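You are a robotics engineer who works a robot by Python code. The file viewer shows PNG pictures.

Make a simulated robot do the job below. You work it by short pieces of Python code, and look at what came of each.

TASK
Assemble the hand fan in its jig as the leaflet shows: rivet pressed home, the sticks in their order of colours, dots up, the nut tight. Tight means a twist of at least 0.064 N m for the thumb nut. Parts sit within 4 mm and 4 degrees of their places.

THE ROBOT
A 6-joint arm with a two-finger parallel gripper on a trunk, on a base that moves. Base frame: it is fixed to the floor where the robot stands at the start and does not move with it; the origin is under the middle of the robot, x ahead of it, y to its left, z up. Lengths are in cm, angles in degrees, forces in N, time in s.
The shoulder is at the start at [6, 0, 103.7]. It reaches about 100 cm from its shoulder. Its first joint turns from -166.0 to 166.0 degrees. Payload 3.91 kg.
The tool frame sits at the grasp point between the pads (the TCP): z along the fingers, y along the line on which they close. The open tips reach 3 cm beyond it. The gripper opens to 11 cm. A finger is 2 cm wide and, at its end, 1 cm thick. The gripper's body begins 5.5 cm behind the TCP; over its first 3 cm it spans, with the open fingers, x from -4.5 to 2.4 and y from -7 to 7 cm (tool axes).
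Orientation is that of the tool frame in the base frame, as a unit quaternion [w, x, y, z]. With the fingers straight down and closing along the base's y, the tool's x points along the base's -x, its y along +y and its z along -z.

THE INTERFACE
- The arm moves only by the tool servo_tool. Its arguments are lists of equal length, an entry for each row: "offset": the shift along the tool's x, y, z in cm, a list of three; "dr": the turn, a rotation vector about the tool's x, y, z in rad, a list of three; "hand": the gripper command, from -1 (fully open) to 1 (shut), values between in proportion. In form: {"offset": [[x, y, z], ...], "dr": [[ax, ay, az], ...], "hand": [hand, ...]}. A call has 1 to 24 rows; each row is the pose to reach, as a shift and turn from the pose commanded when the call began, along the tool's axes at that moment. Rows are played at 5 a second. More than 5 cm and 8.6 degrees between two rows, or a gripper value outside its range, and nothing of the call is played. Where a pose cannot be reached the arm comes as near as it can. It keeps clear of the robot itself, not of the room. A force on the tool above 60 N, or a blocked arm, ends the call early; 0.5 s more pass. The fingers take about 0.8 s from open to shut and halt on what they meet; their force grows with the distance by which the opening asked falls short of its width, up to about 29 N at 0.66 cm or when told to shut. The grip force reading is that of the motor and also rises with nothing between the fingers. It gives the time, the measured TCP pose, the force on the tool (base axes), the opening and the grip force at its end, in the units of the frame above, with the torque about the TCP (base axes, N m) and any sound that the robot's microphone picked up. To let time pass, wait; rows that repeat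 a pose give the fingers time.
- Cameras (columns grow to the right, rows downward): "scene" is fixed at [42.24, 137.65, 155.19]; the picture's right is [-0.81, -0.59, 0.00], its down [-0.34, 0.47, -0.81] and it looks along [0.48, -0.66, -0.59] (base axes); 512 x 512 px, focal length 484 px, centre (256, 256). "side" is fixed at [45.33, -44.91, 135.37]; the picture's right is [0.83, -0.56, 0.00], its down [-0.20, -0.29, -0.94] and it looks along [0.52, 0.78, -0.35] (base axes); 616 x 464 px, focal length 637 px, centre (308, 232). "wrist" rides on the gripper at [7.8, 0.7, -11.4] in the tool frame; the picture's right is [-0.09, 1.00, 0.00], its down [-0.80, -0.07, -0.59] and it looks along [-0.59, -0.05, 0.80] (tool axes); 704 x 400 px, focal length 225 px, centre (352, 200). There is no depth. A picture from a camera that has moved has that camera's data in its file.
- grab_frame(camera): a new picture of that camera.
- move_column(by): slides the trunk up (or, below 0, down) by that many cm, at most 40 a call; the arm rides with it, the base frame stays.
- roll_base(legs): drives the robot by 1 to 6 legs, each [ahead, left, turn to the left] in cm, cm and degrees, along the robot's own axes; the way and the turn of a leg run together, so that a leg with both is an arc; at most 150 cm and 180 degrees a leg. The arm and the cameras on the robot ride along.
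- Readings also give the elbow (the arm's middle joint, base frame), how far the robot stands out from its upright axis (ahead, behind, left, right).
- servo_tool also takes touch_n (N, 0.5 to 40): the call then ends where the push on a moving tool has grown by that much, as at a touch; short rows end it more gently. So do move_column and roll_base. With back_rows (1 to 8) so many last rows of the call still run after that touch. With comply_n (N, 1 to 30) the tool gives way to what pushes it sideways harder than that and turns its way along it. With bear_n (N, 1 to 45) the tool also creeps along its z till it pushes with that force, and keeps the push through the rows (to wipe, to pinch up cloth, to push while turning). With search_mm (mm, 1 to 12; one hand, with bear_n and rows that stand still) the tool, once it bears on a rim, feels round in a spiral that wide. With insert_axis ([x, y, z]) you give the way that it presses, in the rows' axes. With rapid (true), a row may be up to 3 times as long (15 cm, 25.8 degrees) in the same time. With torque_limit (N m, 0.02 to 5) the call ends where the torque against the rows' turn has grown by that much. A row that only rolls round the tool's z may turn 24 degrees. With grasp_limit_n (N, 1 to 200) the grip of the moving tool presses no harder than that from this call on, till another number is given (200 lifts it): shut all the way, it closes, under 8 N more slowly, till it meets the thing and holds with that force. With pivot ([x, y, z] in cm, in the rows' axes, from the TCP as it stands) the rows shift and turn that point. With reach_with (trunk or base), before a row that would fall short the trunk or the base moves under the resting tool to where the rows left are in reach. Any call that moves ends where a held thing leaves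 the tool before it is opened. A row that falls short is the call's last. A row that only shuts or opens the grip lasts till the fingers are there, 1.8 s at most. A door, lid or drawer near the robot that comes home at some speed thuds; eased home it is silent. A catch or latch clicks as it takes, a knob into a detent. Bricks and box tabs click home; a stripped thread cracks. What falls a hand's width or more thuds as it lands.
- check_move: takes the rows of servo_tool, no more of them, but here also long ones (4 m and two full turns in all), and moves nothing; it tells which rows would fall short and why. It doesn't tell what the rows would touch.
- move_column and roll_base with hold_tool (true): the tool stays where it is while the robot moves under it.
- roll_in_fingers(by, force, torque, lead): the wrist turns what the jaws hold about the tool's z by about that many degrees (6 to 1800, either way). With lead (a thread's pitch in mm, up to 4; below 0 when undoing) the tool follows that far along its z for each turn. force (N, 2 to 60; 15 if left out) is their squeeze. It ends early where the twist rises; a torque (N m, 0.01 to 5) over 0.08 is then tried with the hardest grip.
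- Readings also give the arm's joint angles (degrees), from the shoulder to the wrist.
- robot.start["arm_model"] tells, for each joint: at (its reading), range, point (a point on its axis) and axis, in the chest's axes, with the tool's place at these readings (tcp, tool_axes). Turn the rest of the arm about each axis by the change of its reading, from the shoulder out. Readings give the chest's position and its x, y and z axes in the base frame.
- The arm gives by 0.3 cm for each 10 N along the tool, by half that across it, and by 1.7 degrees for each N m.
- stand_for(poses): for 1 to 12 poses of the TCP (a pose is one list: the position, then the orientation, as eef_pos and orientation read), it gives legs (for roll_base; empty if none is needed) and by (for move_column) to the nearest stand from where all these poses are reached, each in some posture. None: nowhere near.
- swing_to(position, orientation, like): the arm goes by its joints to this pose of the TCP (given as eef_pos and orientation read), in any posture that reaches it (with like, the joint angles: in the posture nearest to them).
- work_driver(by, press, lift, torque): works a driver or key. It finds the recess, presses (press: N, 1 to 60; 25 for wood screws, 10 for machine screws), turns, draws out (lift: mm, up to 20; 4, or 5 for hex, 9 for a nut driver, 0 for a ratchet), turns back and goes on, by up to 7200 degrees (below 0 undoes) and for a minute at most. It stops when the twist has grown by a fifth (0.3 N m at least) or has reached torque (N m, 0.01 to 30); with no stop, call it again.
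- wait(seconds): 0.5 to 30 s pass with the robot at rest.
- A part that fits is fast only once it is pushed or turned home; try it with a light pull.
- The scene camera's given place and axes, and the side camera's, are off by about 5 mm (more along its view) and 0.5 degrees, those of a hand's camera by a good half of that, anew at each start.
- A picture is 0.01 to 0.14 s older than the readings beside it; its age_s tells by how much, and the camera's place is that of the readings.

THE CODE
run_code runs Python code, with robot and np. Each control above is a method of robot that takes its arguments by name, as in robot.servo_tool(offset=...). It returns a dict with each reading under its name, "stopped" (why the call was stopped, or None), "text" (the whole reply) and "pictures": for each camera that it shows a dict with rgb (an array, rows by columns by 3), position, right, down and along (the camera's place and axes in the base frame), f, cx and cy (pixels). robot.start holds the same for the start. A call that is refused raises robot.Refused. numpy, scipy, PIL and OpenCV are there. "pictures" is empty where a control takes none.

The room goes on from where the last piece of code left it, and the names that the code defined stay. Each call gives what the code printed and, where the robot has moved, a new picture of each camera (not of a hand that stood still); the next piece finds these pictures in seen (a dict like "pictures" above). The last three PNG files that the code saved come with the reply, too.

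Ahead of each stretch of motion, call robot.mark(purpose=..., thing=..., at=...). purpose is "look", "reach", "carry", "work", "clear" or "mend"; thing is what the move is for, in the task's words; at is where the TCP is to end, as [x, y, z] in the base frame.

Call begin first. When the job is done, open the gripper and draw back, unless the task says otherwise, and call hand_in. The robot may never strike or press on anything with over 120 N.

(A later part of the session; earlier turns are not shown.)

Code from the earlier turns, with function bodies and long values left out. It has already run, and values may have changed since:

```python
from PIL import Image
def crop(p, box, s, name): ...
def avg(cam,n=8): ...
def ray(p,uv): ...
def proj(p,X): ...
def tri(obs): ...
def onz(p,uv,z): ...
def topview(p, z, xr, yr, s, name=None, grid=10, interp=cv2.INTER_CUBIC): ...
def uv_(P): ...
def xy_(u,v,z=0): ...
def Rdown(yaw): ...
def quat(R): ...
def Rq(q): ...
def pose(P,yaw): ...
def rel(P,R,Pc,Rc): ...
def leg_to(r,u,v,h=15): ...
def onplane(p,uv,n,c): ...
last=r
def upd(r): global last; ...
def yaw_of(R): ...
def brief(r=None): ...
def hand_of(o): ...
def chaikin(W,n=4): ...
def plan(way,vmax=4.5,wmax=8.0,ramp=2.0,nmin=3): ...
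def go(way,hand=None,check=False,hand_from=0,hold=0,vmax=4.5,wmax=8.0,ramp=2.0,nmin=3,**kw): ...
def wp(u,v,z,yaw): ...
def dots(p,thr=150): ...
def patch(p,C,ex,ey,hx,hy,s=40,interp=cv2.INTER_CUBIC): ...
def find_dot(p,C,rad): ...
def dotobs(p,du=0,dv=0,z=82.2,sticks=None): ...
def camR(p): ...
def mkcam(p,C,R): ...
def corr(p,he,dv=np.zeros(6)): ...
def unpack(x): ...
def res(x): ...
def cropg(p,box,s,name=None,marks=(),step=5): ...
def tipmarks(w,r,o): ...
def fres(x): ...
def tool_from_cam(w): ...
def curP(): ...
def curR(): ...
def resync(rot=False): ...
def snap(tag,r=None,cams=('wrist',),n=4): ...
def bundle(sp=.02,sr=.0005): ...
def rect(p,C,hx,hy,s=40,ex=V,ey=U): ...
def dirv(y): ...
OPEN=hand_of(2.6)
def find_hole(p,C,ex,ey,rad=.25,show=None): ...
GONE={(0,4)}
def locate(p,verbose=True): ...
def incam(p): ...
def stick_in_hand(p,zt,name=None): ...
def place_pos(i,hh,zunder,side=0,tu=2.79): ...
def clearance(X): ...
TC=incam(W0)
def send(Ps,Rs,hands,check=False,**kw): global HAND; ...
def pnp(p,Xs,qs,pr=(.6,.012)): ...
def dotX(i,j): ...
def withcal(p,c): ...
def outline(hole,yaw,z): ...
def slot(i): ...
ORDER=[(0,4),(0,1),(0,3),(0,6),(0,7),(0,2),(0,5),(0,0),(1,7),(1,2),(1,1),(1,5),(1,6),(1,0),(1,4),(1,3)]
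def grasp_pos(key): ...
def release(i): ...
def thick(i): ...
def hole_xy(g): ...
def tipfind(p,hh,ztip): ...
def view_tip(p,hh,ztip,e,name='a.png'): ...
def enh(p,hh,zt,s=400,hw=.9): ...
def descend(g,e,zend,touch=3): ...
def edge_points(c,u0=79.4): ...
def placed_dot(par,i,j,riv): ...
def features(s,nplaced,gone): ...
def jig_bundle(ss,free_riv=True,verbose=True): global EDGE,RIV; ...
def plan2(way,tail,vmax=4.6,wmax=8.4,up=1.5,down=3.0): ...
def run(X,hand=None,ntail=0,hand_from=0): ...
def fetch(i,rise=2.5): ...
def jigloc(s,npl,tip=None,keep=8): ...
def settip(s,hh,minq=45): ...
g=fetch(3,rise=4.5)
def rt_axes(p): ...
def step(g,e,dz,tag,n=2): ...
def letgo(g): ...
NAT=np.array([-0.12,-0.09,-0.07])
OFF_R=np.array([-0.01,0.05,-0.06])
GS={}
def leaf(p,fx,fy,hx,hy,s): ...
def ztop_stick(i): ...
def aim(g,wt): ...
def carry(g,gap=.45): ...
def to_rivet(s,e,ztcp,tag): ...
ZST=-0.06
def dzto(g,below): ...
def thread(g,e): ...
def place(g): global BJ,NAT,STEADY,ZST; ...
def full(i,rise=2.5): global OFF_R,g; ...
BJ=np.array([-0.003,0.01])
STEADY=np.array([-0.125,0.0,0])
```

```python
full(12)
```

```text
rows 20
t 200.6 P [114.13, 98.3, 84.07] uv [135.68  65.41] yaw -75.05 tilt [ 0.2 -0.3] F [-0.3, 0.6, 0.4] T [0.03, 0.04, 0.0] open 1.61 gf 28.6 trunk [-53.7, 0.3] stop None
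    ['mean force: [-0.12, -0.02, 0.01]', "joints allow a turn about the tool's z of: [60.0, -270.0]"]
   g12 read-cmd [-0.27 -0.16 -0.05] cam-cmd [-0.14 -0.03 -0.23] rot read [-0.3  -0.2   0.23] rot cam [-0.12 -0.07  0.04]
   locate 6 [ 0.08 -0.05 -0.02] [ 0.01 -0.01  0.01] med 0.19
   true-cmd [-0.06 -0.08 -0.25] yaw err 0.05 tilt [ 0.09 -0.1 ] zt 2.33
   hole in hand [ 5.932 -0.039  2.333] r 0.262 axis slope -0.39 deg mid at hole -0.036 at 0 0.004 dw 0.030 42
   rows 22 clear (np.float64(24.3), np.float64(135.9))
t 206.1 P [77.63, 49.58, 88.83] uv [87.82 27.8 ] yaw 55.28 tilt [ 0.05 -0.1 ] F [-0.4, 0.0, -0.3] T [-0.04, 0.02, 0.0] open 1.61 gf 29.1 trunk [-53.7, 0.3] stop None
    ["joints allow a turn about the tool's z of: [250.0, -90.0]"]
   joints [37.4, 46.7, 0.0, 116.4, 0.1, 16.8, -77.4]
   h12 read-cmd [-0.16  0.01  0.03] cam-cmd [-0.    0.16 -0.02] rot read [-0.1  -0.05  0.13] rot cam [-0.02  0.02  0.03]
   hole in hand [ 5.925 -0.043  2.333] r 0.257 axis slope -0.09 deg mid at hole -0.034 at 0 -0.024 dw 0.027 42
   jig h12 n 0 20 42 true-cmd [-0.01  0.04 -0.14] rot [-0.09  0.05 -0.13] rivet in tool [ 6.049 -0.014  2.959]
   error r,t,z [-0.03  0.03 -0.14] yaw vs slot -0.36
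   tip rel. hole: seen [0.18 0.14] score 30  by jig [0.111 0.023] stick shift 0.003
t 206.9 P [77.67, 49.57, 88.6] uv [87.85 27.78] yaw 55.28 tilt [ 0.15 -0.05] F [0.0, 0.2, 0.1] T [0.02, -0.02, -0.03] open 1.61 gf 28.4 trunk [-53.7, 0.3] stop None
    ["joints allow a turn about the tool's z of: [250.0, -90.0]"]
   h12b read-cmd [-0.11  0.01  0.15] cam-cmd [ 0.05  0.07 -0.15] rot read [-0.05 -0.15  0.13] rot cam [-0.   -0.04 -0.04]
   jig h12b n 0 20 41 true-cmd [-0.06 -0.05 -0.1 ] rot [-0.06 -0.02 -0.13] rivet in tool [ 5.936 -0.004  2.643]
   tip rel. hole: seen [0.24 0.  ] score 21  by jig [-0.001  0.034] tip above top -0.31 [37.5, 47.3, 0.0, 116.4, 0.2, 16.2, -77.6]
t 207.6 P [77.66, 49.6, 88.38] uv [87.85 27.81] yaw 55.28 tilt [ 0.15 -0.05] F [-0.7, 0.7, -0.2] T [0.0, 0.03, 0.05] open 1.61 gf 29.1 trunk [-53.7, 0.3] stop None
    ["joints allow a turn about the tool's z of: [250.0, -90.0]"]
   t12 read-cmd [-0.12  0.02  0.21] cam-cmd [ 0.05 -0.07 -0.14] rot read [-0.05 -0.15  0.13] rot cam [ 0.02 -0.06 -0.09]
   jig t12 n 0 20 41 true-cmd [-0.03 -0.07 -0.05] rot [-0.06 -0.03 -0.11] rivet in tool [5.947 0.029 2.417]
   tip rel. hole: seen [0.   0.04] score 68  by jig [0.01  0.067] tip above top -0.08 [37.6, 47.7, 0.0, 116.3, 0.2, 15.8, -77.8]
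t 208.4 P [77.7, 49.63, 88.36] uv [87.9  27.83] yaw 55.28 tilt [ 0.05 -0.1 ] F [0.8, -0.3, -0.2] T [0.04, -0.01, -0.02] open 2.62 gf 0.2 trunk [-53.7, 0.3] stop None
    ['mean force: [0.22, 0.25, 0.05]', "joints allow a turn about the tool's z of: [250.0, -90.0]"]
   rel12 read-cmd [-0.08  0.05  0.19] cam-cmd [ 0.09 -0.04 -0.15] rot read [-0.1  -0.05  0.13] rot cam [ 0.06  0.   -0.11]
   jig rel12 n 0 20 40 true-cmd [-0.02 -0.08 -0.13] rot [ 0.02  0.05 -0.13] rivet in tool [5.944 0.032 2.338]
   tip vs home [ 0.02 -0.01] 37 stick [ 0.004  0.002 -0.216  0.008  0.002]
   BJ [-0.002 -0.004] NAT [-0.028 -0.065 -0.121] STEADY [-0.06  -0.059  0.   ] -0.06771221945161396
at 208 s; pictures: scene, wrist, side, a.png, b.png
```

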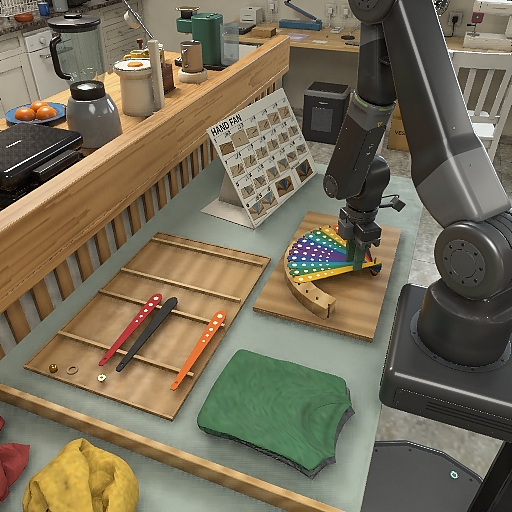

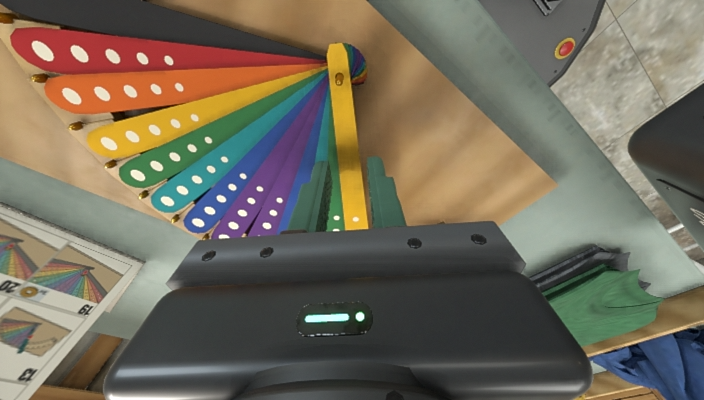

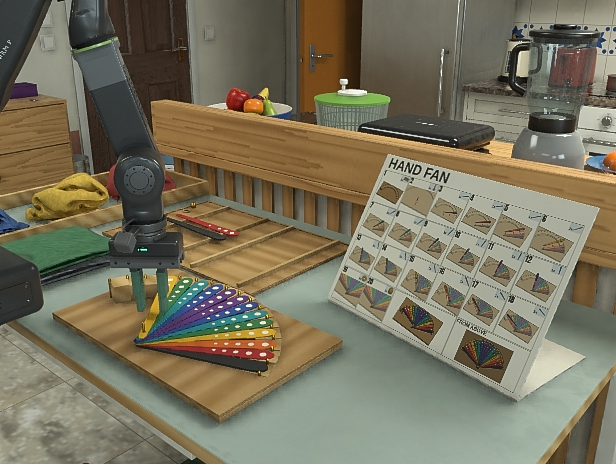

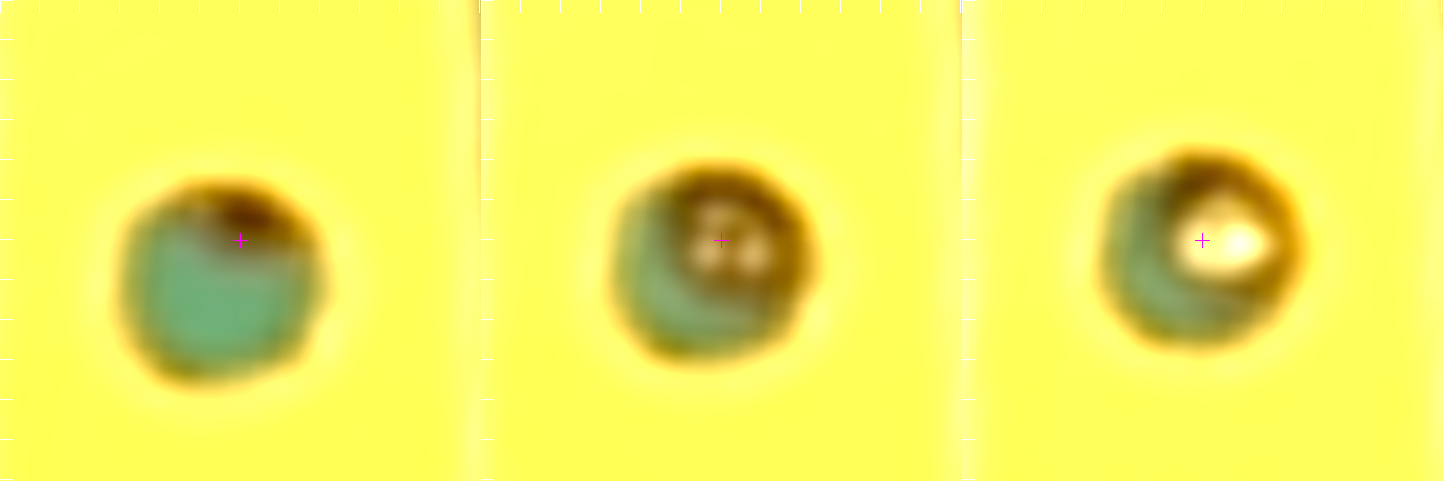

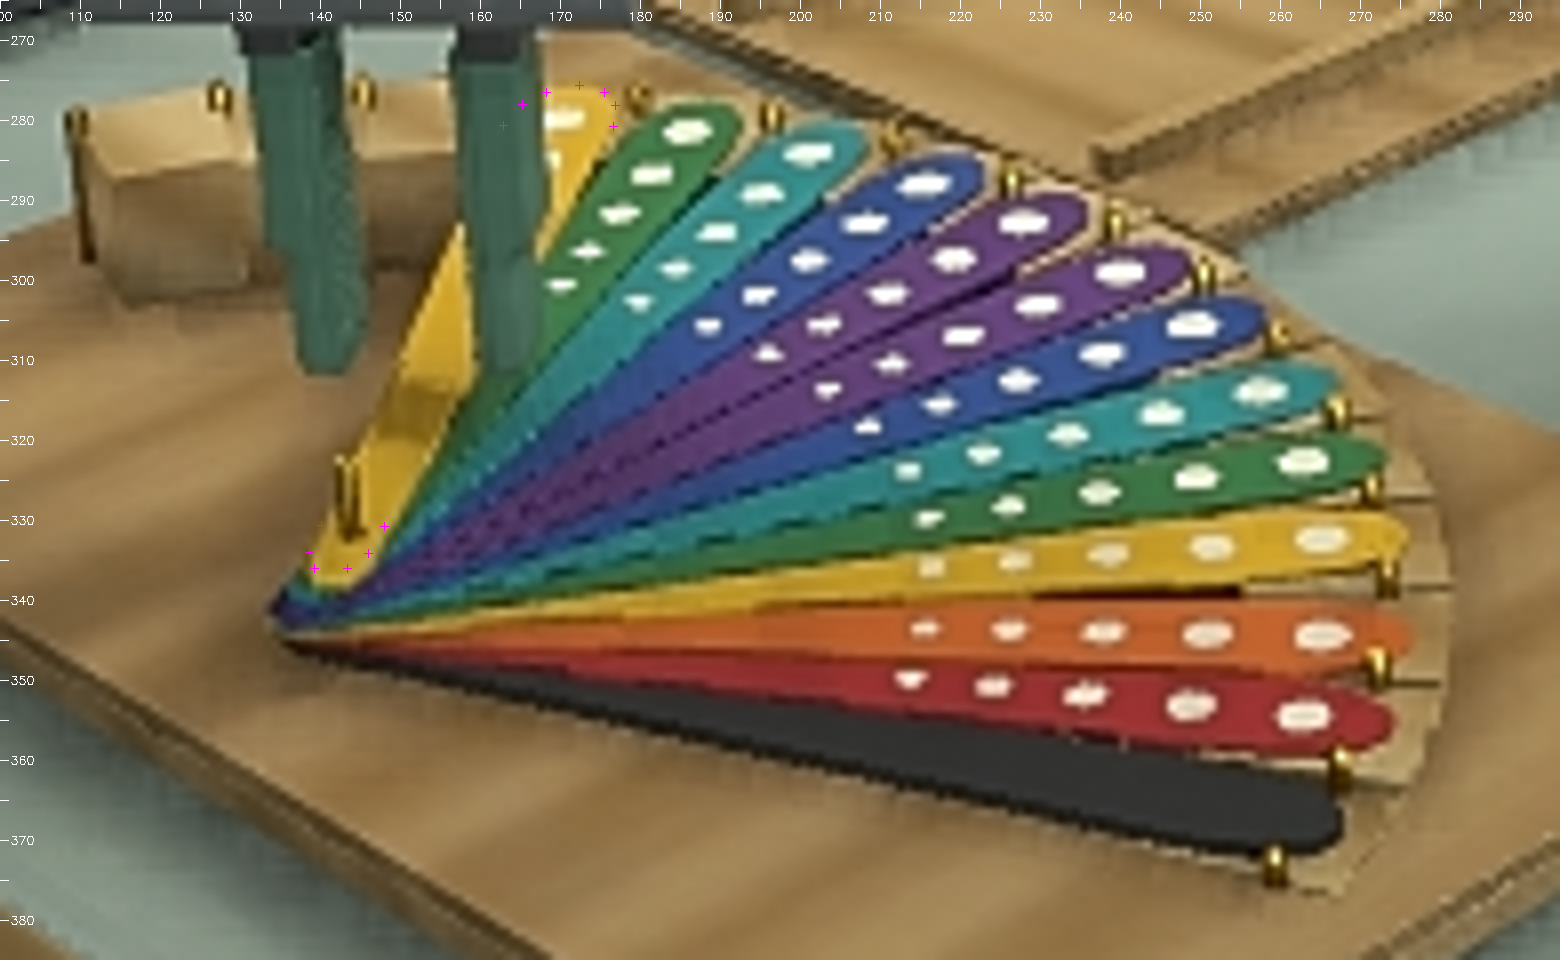

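```python
def full(i,rise=2.5):
    global g,OFF_R
    g=fetch(i,rise);GS[i]=g;OFF_R=.65*OFF_R+.35*g['off']
    assert 2.2<g['zt']<2.82 and 1.45<last['opening']<1.75 and abs(g['C'][1])<.2
    carry(g);place(g)
OFF_R[2]=-0.05
full(13)
```

```text
rows 21
t 214.3 P [91.11, 92.41, 84.26] uv [111.92  65.68] yaw -74.89 tilt [ 0.09 -0.07] F [-0.7, 1.0, -0.4] T [-0.01, 0.03, 0.02] open 1.59 gf 28.4 trunk [-53.7, 0.3] stop None
    ['mean force: [0.19, -0.24, 0.05]', "joints allow a turn about the tool's z of: [60.0, -280.0]"]
   g13 read-cmd [-0.07  0.02  0.12] cam-cmd [-0.04  0.08  0.03] rot read [-0.07 -0.09  0.29] rot cam [-0.01  0.05  0.04]
   locate 3 [ 0.01  0.   -0.02] [0.01 0.01 0.02] med 0.27
   true-cmd [-0.03  0.09  0.  ] yaw err 0.06 tilt [-0.05 -0.01] zt 2.60
   hole in hand [5.759 0.024 2.603] r 0.267 axis slope 0.01 deg mid at hole 0.025 at 0 0.024 dw 0.024 42
   rows 23 clear (np.float64(27.0), np.float64(115.1))
t 220.0 P [76.77, 49.99, 89.23] uv [87.09 28.42] yaw 64.58 tilt [-0.03  0.26] F [0.3, 1.1, -0.4] T [-0.01, 0.01, -0.03] open 1.58 gf 29.1 trunk [-53.7, 0.3] stop None
    ["joints allow a turn about the tool's z of: [260.0, -80.0]"]
   joints [37.7, 45.9, 0.0, 117.9, 0.7, 16.2, -87.6]
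   h13 read-cmd [-0.11  0.09  0.15] cam-cmd [-0.11 -0.    0.02] rot read [ 0.26  0.03 -0.11] rot cam [ 0.15 -0.07 -0.26]
   hole in hand [5.76  0.005 2.603] r 0.272 axis slope -0.03 deg mid at hole 0.008 at 0 0.010 dw 0.037 42
   jig h13 n 0 21 44 true-cmd [-0.1  -0.06 -0.12] rot [ 0.12  0.02 -0.34] rivet in tool [ 5.749 -0.036  3.242]
   error r,t,z [-0.05 -0.11 -0.12] yaw vs slot -0.02
   tip rel. hole: seen [-0.22  0.09] score 17  by jig [-0.014 -0.061] stick shift -0.018
t 220.7 P [76.62, 49.99, 88.79] uv [86.95 28.46] yaw 64.58 tilt [-0.09  0.35] F [0.3, 0.9, -0.3] T [-0.01, 0.01, 0.02] open 1.58 gf 29.3 trunk [-53.7, 0.3] stop None
    ["joints allow a turn about the tool's z of: [260.0, -80.0]"]
   h13b read-cmd [-0.29  0.11  0.06] cam-cmd [-0.23  0.09 -0.02] rot read [ 0.35  0.09 -0.11] rot cam [ 0.15  0.05 -0.12]
   jig h13b n 0 21 43 true-cmd [-0.1  -0.02 -0.13] rot [ 0.13  0.06 -0.32] rivet in tool [ 5.784 -0.016  2.881]
   tip rel. hole: seen [-0.22 -0.01] score 17  by jig [ 0.02 -0.04] tip above top -0.28 [37.8, 46.6, 0.0, 117.8, 0.8, 15.6, -87.8]
t 221.6 P [76.79, 49.92, 88.56] uv [87.09 28.34] yaw 64.58 tilt [-0.03  0.26] F [-0.3, -0.6, -0.2] T [0.01, 0.01, -0.01] open 1.58 gf 28.7 trunk [-53.7, 0.3] stop None
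    ["joints allow a turn about the tool's z of: [260.0, -80.0]"]
   t13 read-cmd [-0.13  0.05  0.1 ] cam-cmd [-0.01  0.03 -0.16] rot read [ 0.26  0.03 -0.11] rot cam [ 0.14  0.1  -0.17]
   jig t13 n 0 21 41 true-cmd [-0.07 -0.09 -0.13] rot [ 0.12  0.07 -0.34] rivet in tool [5.727 0.055 2.611]
   tip rel. hole: seen [-0.04  0.02] score 67  by jig [-0.037  0.031] tip above top -0.01 [37.8, 47.1, 0.0, 117.6, 0.8, 15.3, -87.8]
t 222.3 P [76.83, 49.93, 88.51] uv [87.13 28.34] yaw 64.58 tilt [0.1  0.06] F [0.0, 0.1, 0.3] T [0.0, -0.05, -0.01] open 2.56 gf 0.1 trunk [-53.7, 0.3] stop None
    ['mean force: [-0.06, -0.07, 0.28]', "joints allow a turn about the tool's z of: [260.0, -80.0]"]
   rel13 read-cmd [-0.09  0.06  0.05] cam-cmd [0.05 0.07 0.03] rot read [ 0.06 -0.1  -0.11] rot cam [ 0.01 -0.06 -0.16]
   jig rel13 n 0 21 41 true-cmd [-0.03 -0.07 -0.21] rot [-0.03  0.01 -0.25] rivet in tool [5.758 0.087 2.544]
   tip vs home [ 0.01 -0.01] 53 stick [ 0.007  0.008 -0.318  0.021  0.005]
   BJ [ 0.004 -0.007] NAT [-0.037 -0.083 -0.122] STEADY [-0.062 -0.075  0.   ] -0.08754442224823189
at 222 s; pictures: scene, wrist, side, a.png, b.png
```

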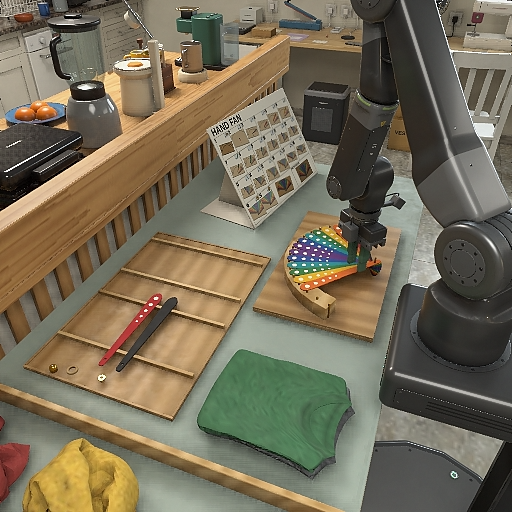

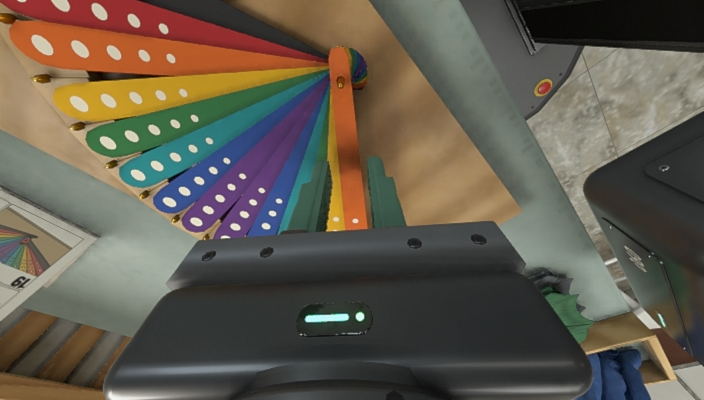

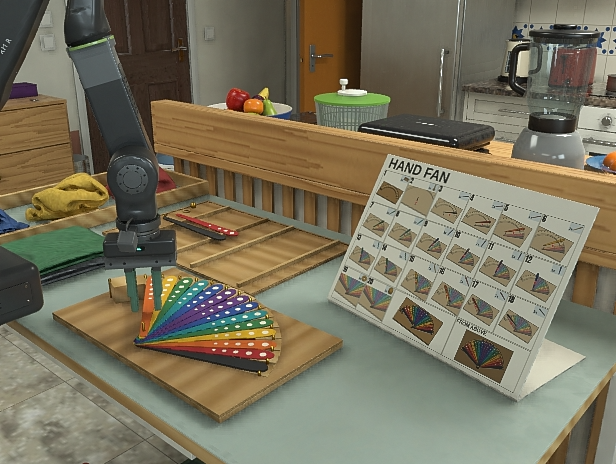

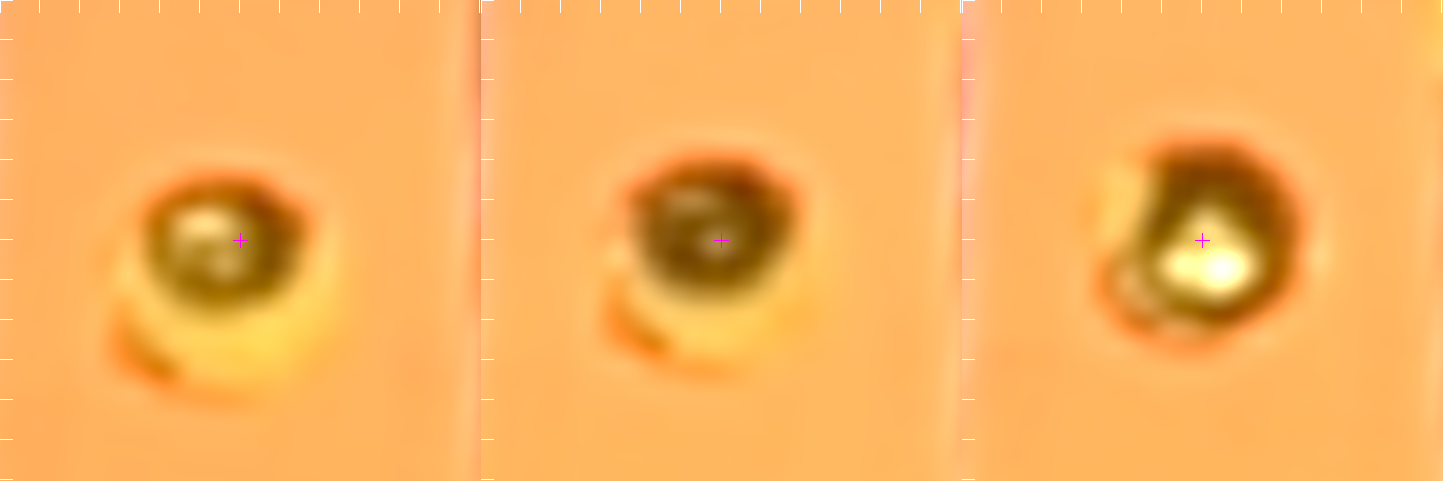

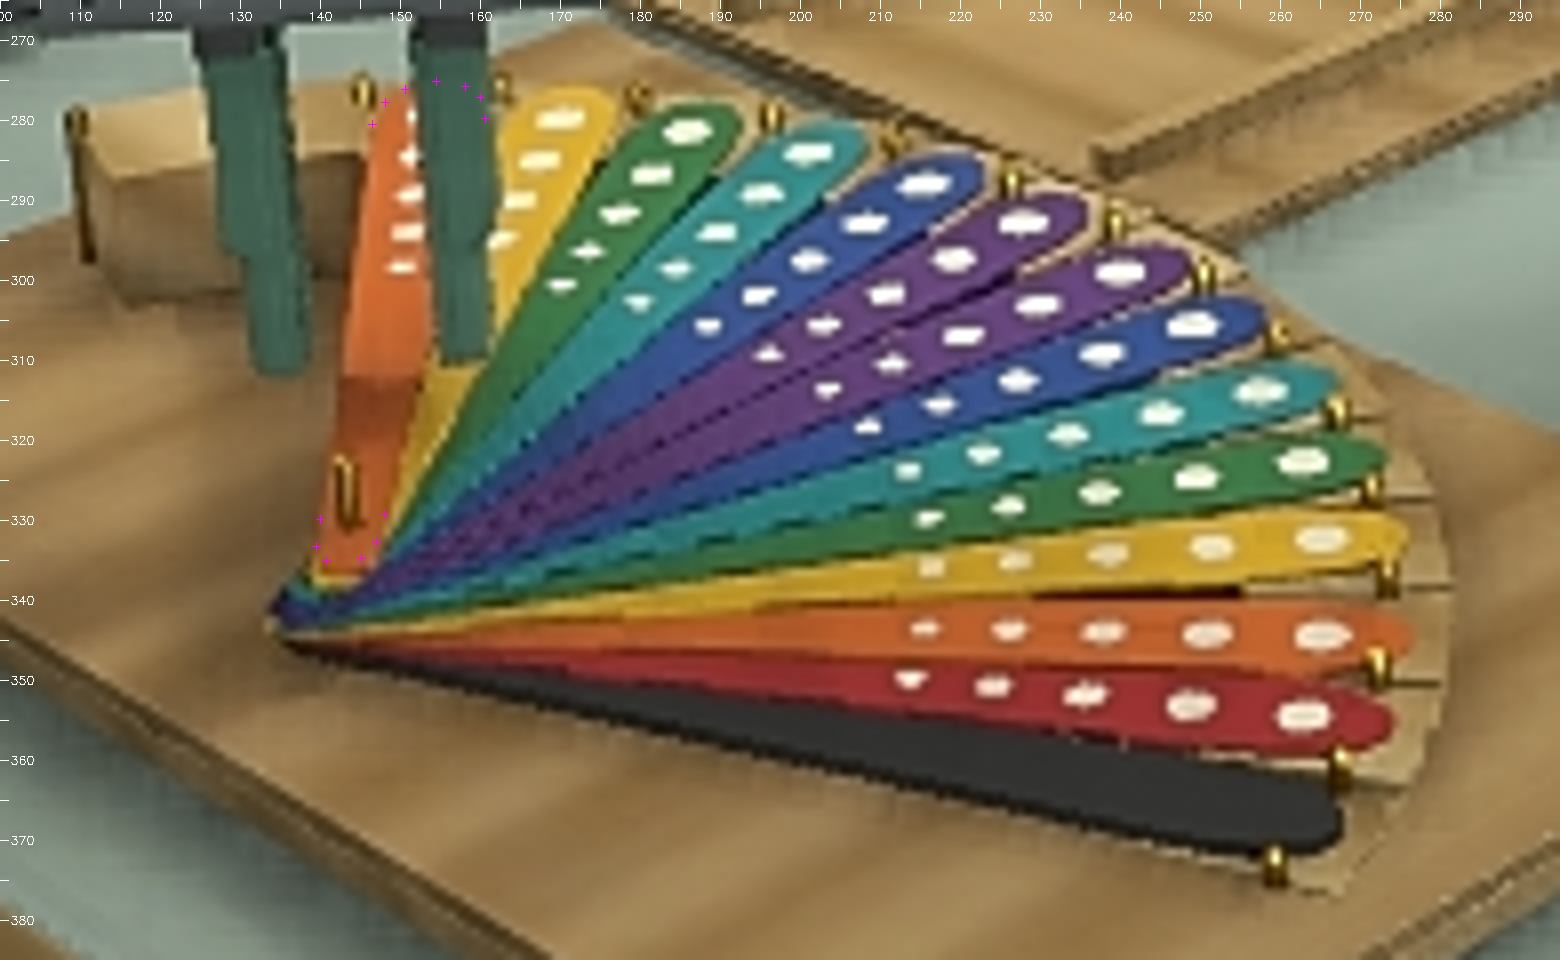

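```python
print(ORDER, GONE)
full(14)
```

```text
[(0, 4), (0, 1), (0, 3), (0, 6), (0, 7), (0, 2), (0, 5), (0, 0), (1, 7), (1, 2), (1, 1), (1, 5), (1, 6), (1, 0), (1, 4), (1, 3)] {(0, 1), (0, 7), (1, 2), (0, 4), (0, 0), (1, 5), (1, 1), (0, 3), (0, 6), (0, 2), (1, 7), (0, 5), (1, 0), (1, 6)}
   rows 22
t 228.5 P [106.56, 96.5, 84.13] uv [127.91  65.63] yaw -75.05 tilt [ 0.13 -0.39] F [0.7, -0.8, -0.1] T [-0.03, 0.01, 0.0] open 1.62 gf 28.7 trunk [-53.7, 0.3] stop None
    ['mean force: [0.12, 0.18, 0.03]', "joints allow a turn about the tool's z of: [60.0, -280.0]"]
   g14 read-cmd [-0.12  0.05  0.01] cam-cmd [-0.24  0.01 -0.18] rot read [-0.39 -0.13  0.23] rot cam [-0.32 -0.06  0.13]
   true-cmd [-0.24  0.01 -0.18] yaw err 0.13 tilt [ 0.06 -0.32] zt 2.40
   hole in hand [5.856 0.019 2.399] r 0.274 axis slope 0.02 deg mid at hole 0.025 at 0 0.023 dw 0.012 42
   rows 24 clear (np.float64(28.0), np.float64(128.0))
t 234.4 P [75.97, 50.2, 88.94] uv [86.37 28.83] yaw 73.49 tilt [-0.23  0.12] F [-0.8, 0.7, 0.4] T [0.0, -0.04, 0.01] open 1.62 gf 28.5 trunk [-53.7, 0.3] stop None
    ["joints allow a turn about the tool's z of: [270.0, -80.0]"]
   joints [37.4, 46.2, 0.0, 119.4, -0.3, 14.5, -95.3]
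   h14 read-cmd [-0.1  -0.13  0.06] cam-cmd [ 0.06  0.03 -0.04] rot read [ 0.11  0.23 -0.19] rot cam [ 0.02  0.16 -0.34]
   hole in hand [5.857 0.018 2.399] r 0.271 axis slope -0.16 deg mid at hole 0.003 at 0 0.019 dw 0.008 42
   jig h14 n 0 22 41 true-cmd [-0.04 -0.11 -0.2 ] rot [-0.08  0.31 -0.36] rivet in tool [5.822 0.019 2.986]
   error r,t,z [ 0.03 -0.11 -0.2 ] yaw vs slot -0.06
   tip rel. hole: seen [ 0.04 -0.01] score 21  by jig [-0.038 -0.003] stick shift -0.022
t 235.1 P [75.98, 50.23, 88.67] uv [86.39 28.85] yaw 73.49 tilt [-0.23  0.12] F [0.5, 0.1, -0.4] T [-0.01, 0.0, -0.01] open 1.62 gf 29.2 trunk [-53.7, 0.3] stop None
    ["joints allow a turn about the tool's z of: [270.0, -80.0]"]
   h14b read-cmd [-0.13 -0.1   0.14] cam-cmd [ 0.05  0.02 -0.08] rot read [ 0.11  0.23 -0.19] rot cam [-0.1   0.25 -0.32]
   jig h14b n 0 21 40 true-cmd [-0.02 -0.11 -0.07] rot [-0.1   0.32 -0.36] rivet in tool [5.834 0.073 2.769]
   tip rel. hole: seen [-0.03  0.05] score 17  by jig [-0.027  0.051] tip above top -0.37 [37.4, 46.7, 0.0, 119.3, -0.3, 14.2, -95.3]
t 235.8 P [76.1, 50.41, 88.35] uv [86.55 29.  ] yaw 73.49 tilt [-0.23  0.12] F [-0.3, -0.1, 0.3] T [0.02, -0.01, 0.0] open 1.62 gf 29.0 trunk [-53.7, 0.3] stop None
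    ["joints allow a turn about the tool's z of: [270.0, -80.0]"]
   t14 read-cmd [0.01 0.07 0.12] cam-cmd [ 0.02 -0.06 -0.09] rot read [ 0.11  0.23 -0.19] rot cam [-0.14  0.28 -0.27]
   jig t14 n 0 21 40 true-cmd [-0.   -0.04 -0.18] rot [-0.11  0.35 -0.35] rivet in tool [5.915 0.059 2.369]
   tip rel. hole: seen [0.04 0.03] score 78  by jig [0.054 0.037] tip above top 0.03 [37.3, 47.4, 0.0, 119.2, -0.3, 13.6, -95.2]
t 236.6 P [75.9, 50.43, 88.24] uv [86.37 29.07] yaw 73.58 tilt [ 0.05 -0.25] F [-0.6, 0.1, 0.0] T [0.03, -0.01, 0.0] open 2.58 gf 0.1 trunk [-53.7, 0.3] stop None
    ['mean force: [-0.49, -0.1, -0.38]', "joints allow a turn about the tool's z of: [270.0, -80.0]"]
   rel14 read-cmd [-0.19  0.09  0.01] cam-cmd [-0.03  0.05 -0.11] rot read [-0.25 -0.05 -0.1 ] rot cam [-0.35  0.09 -0.23]
   jig rel14 n 0 21 40 true-cmd [-0.07 -0.04 -0.19] rot [-0.44  0.11 -0.33] rivet in tool [5.887 0.005 2.377]
   tip vs home [-0.01 -0.01] 73 stick [ 0.002  0.007 -0.032  0.016  0.004]
   BJ [-0.003 -0.008] NAT [-0.012 -0.094 -0.154] STEADY [-0.032 -0.059  0.   ] -0.11441475547947075
at 237 s; pictures: scene, wrist, side, a.png, b.png
```

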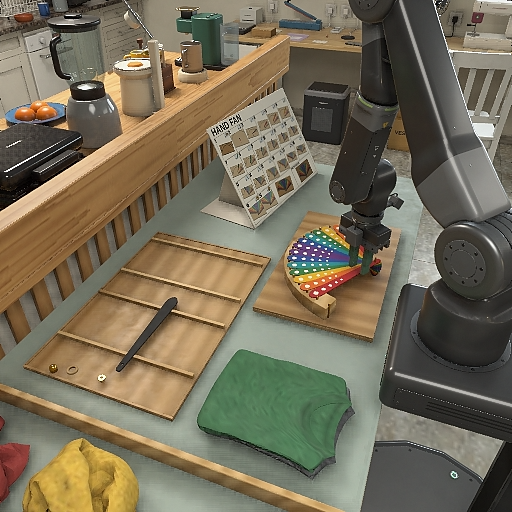

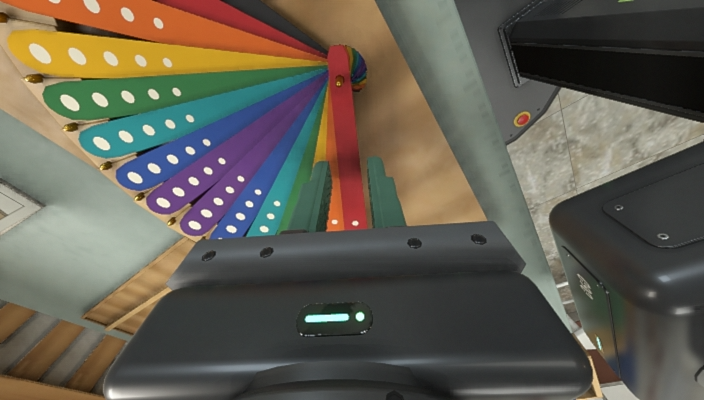

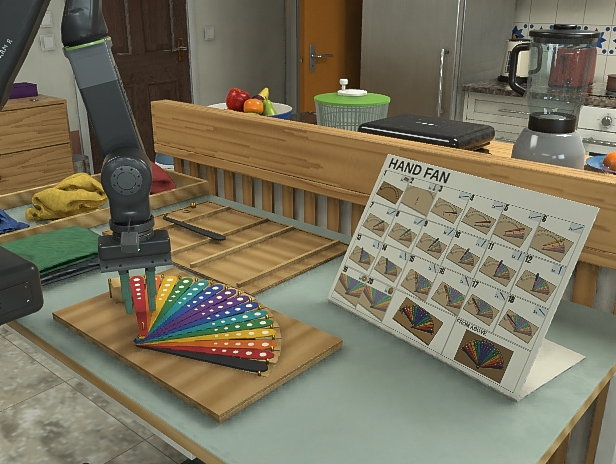

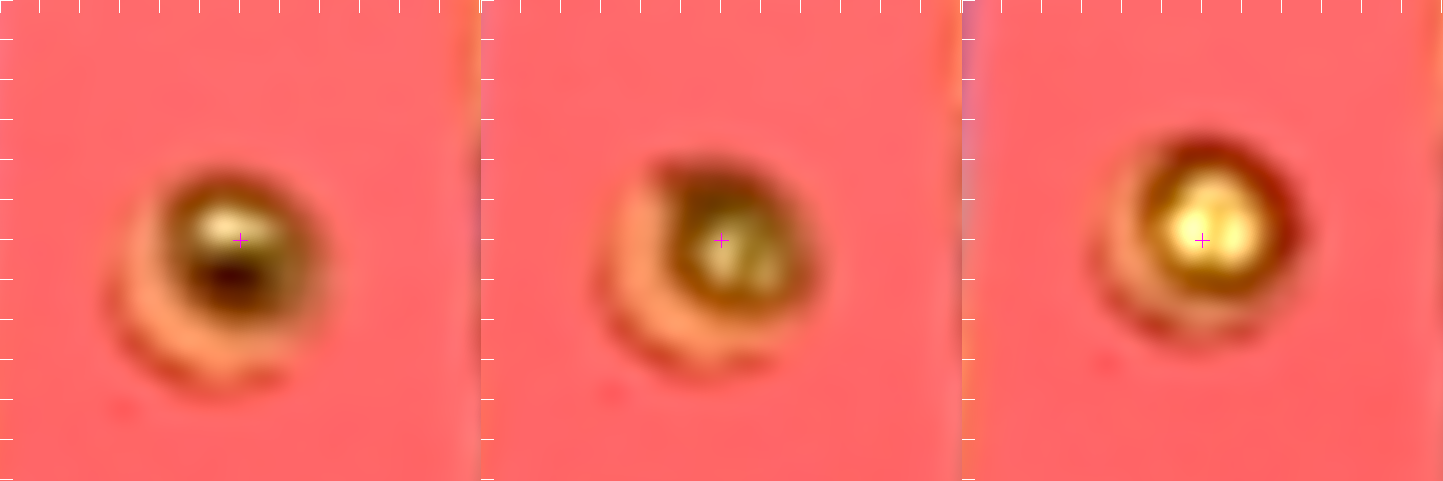

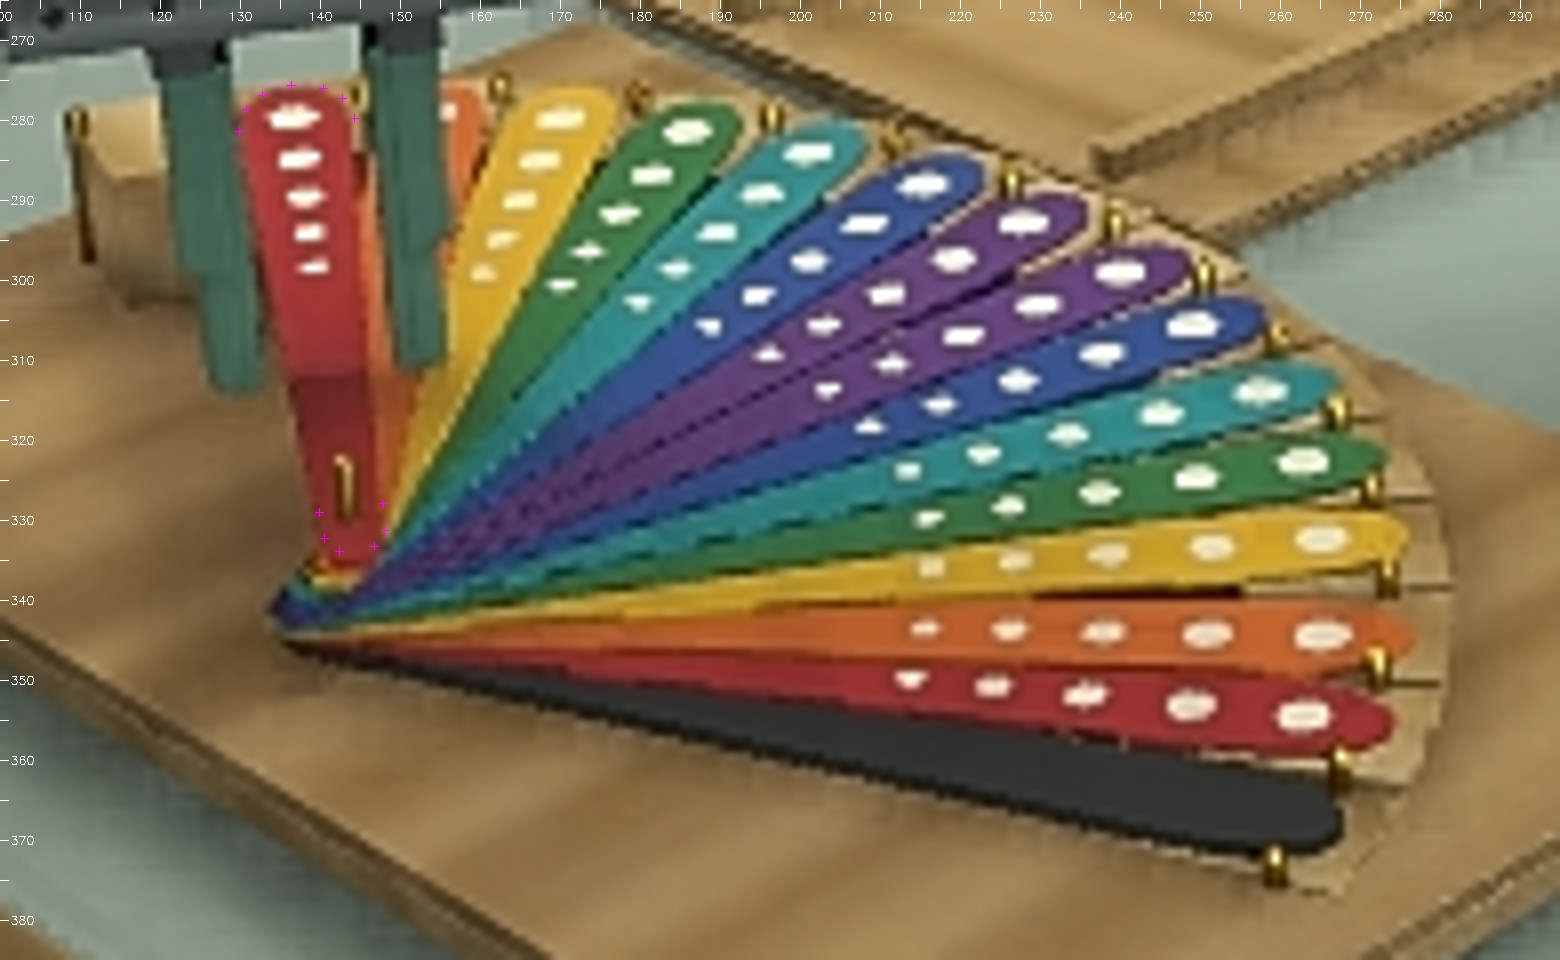

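```python
g=fetch(15,2.5);GS[15]=g
print(g['zt'],g['C'],GS[0]['zt'] if 0 in GS else None, [round(GS[k]['zt'],2) for k in GS])
im=enh(g['s']['wrist'],g['C'][:2],g['zt'],400,.9);Image.fromarray(im).save('a.png')
```

```text
rows 23
t 243.0 P [102.78, 95.46, 84.36] uv [123.98  65.61] yaw -75.05 tilt [ 0.13 -0.39] F [-0.1, 0.4, -0.4] T [0.02, 0.01, 0.01] open 1.62 gf 29.3 trunk [-53.7, 0.3] stop None
    ['mean force: [0.05, -0.09, 0.07]', "joints allow a turn about the tool's z of: [60.0, -280.0]"]
   g15 read-cmd [-0.12  0.    0.19] cam-cmd [-0.05 -0.01  0.06] rot read [-0.39 -0.13  0.15] rot cam [-0.28 -0.08 -0.08]
   true-cmd [-0.05 -0.01  0.06] yaw err -0.08 tilt [ 0.08 -0.28] zt 2.70
   hole in hand [5.836 0.079 2.695] r 0.281 axis slope 1.16 deg mid at hole 0.092 at 0 -0.026 dw 0.016 42
2.695170333864221 [5.836 0.079 2.695] None [np.float64(2.66), np.float64(2.78), np.float64(2.58), np.float64(2.5), np.float64(2.54), np.float64(2.5), np.float64(2.5), np.float64(2.58), np.float64(2.33), np.float64(2.6), np.float64(2.4), np.float64(2.7)]
at 243 s; pictures: scene, wrist, side, a.png
```

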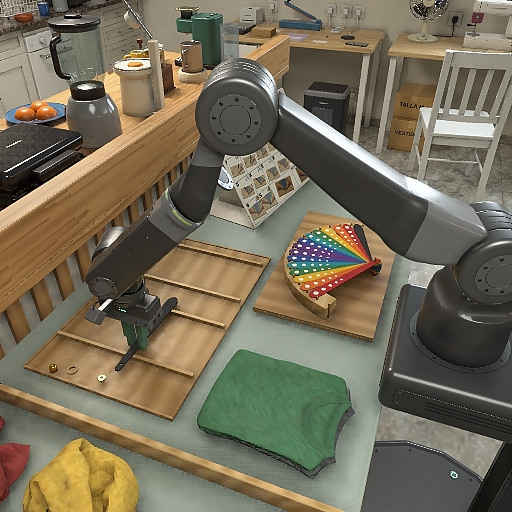

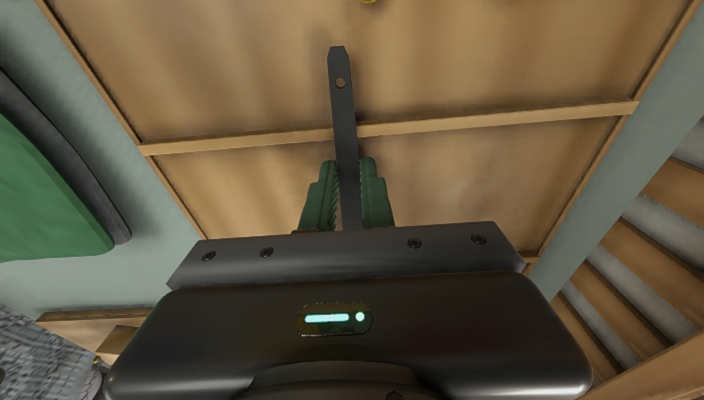

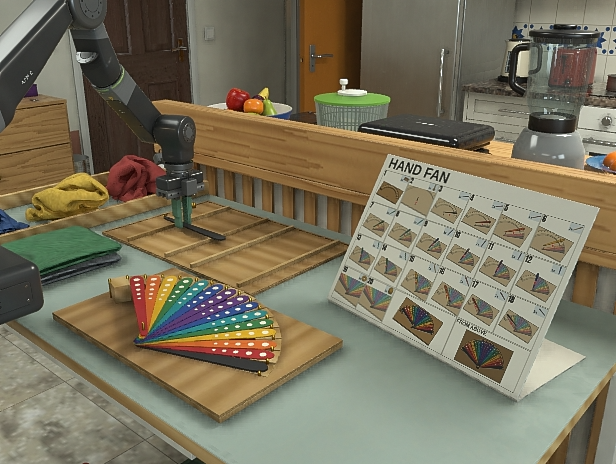

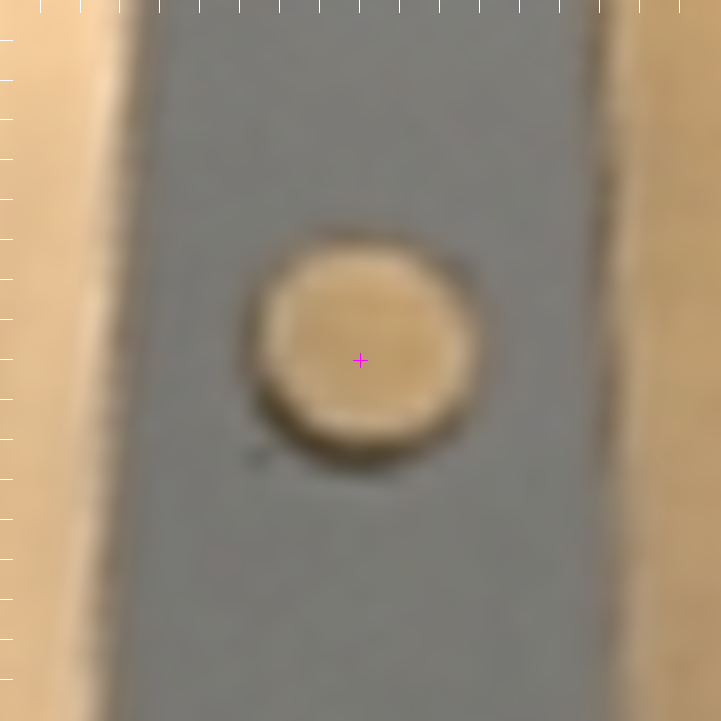

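```python
g['C']=np.array([5.848,0.083,g['C'][2]])
carry(g)
```

```text
rows 25 clear (np.float64(29.1), np.float64(124.7))
t 249.6 P [75.05, 50.54, 89.36] uv [85.57 29.39] yaw 83.51 tilt [0. 0.] F [0.3, -0.5, -0.4] T [0.01, 0.02, -0.04] open 1.61 gf 28.7 trunk [-53.7, 0.3] stop None
    ["joints allow a turn about the tool's z of: [280.0, -70.0]"]
   joints [37.8, 45.2, 0.0, 120.9, -0.3, 13.9, -105.6]
   h15 read-cmd [-0.1   0.04  0.15] cam-cmd [ 0.01 -0.03  0.01] rot read [0.   0.   0.26] rot cam [-0.19  0.06  0.07]
   hole in hand [5.833 0.062 2.695] r 0.287 axis slope 0.35 deg mid at hole 0.061 at 0 0.025 dw 0.026 42
   jig h15 n 0 21 42 true-cmd [-0.03 -0.19 -0.06] rot [-0.18  0.11 -0.02] rivet in tool [5.709 0.113 3.454]
   error r,t,z [ 0.08 -0.18 -0.06] yaw vs slot 0.85
   tip rel. hole: seen [-0.14  0.02] score 66  by jig [-0.144  0.025] stick shift -0.031
at 250 s; pictures: scene, wrist, side, a.png
```

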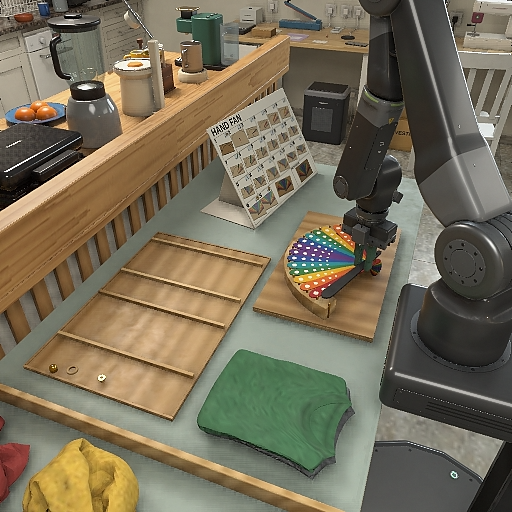

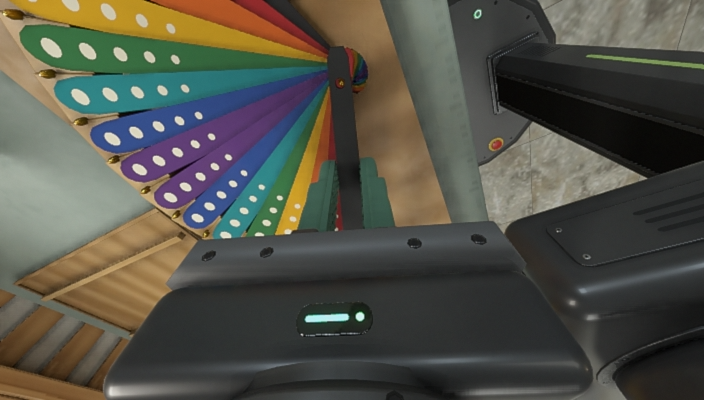

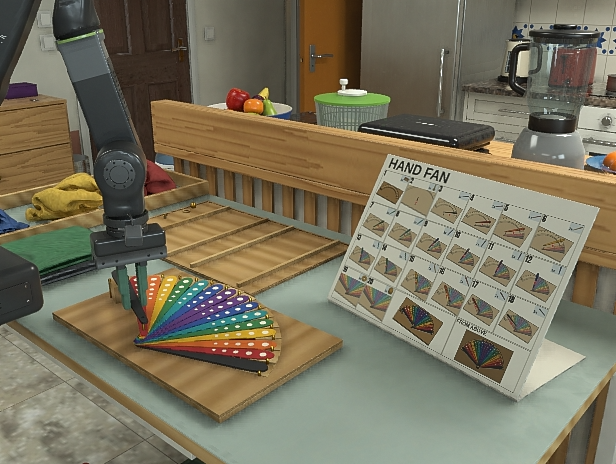

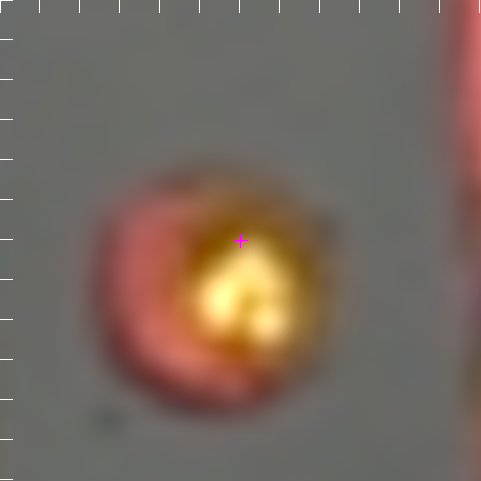

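```python
g['hh']=np.array([5.85,0.066]);g['e']=g['last']['riv_tool'][:2]-g['hh'];g['shift']=0
place(g)
```

```text
t 250.3 P [75.03, 50.62, 88.93] uv [85.57 29.48] yaw 83.51 tilt [-0.08  0.09] F [0.2, 0.0, -0.6] T [0.02, 0.0, -0.01] open 1.61 gf 28.5 trunk [-53.7, 0.3] stop None
    ["joints allow a turn about the tool's z of: [280.0, -70.0]"]
   h15b read-cmd [-0.1   0.09  0.11] cam-cmd [-0.04  0.03  0.08] rot read [0.09 0.08 0.26] rot cam [-0.16  0.04  0.08]
   jig h15b n 0 19 42 true-cmd [-0.01 -0.04 -0.06] rot [-0.19  0.14  0.01] rivet in tool [5.892 0.09  3.073]
   tip rel. hole: seen [-0.09  0.17] score 23  by jig [0.042 0.024] tip above top -0.38 [37.7, 45.9, 0.0, 120.9, -0.3, 13.2, -105.5]
t 250.9 P [74.95, 50.47, 88.72] uv [85.46 29.35] yaw 83.51 tilt [-0.08  0.09] F [0.5, 0.0, 0.2] T [0.0, -0.02, 0.03] open 1.61 gf 29.1 trunk [-53.7, 0.3] stop None
    ["joints allow a turn about the tool's z of: [280.0, -70.0]"]
   t15 read-cmd [-0.17 -0.04  0.18] cam-cmd [-0.03 -0.06 -0.03] rot read [0.09 0.08 0.26] rot cam [-0.19  0.06 -0.03]
   jig t15 n 0 19 41 true-cmd [-0.06 -0.08 -0.06] rot [-0.19  0.13 -0.03] rivet in tool [5.823 0.04  2.796]
   tip rel. hole: seen [0.   0.22] score 22  by jig [-0.027 -0.026] tip above top -0.10 [37.8, 46.4, 0.0, 120.9, -0.3, 12.6, -105.7]
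t 251.9 P [74.96, 50.49, 88.69] uv [85.47 29.37] yaw 83.51 tilt [-0.15  0.17] F [0.2, 0.3, -0.8] T [0.01, -0.02, -0.03] open 2.58 gf 0.0 trunk [-53.7, 0.3] stop None
    ['mean force: [-0.16, -0.07, 0.22]', "joints allow a turn about the tool's z of: [280.0, -70.0]"]
   rel15 read-cmd [-0.16 -0.02  0.15] cam-cmd [-0.02 -0.04 -0.06] rot read [0.17 0.15 0.26] rot cam [-0.16  0.1  -0.02]
   jig rel15 n 0 19 40 true-cmd [-0.04 -0.06 -0.12] rot [-0.17  0.18 -0.02] rivet in tool [5.841 0.059 2.735]
   tip vs home [-0.01 -0.02] 95 stick None
   BJ [-0.006 -0.014] NAT [ 0.026 -0.128 -0.118] STEADY [-0.047 -0.069  0.   ] -0.09859052396376738
at 252 s; pictures: scene, wrist, side, a.png, b.png
```

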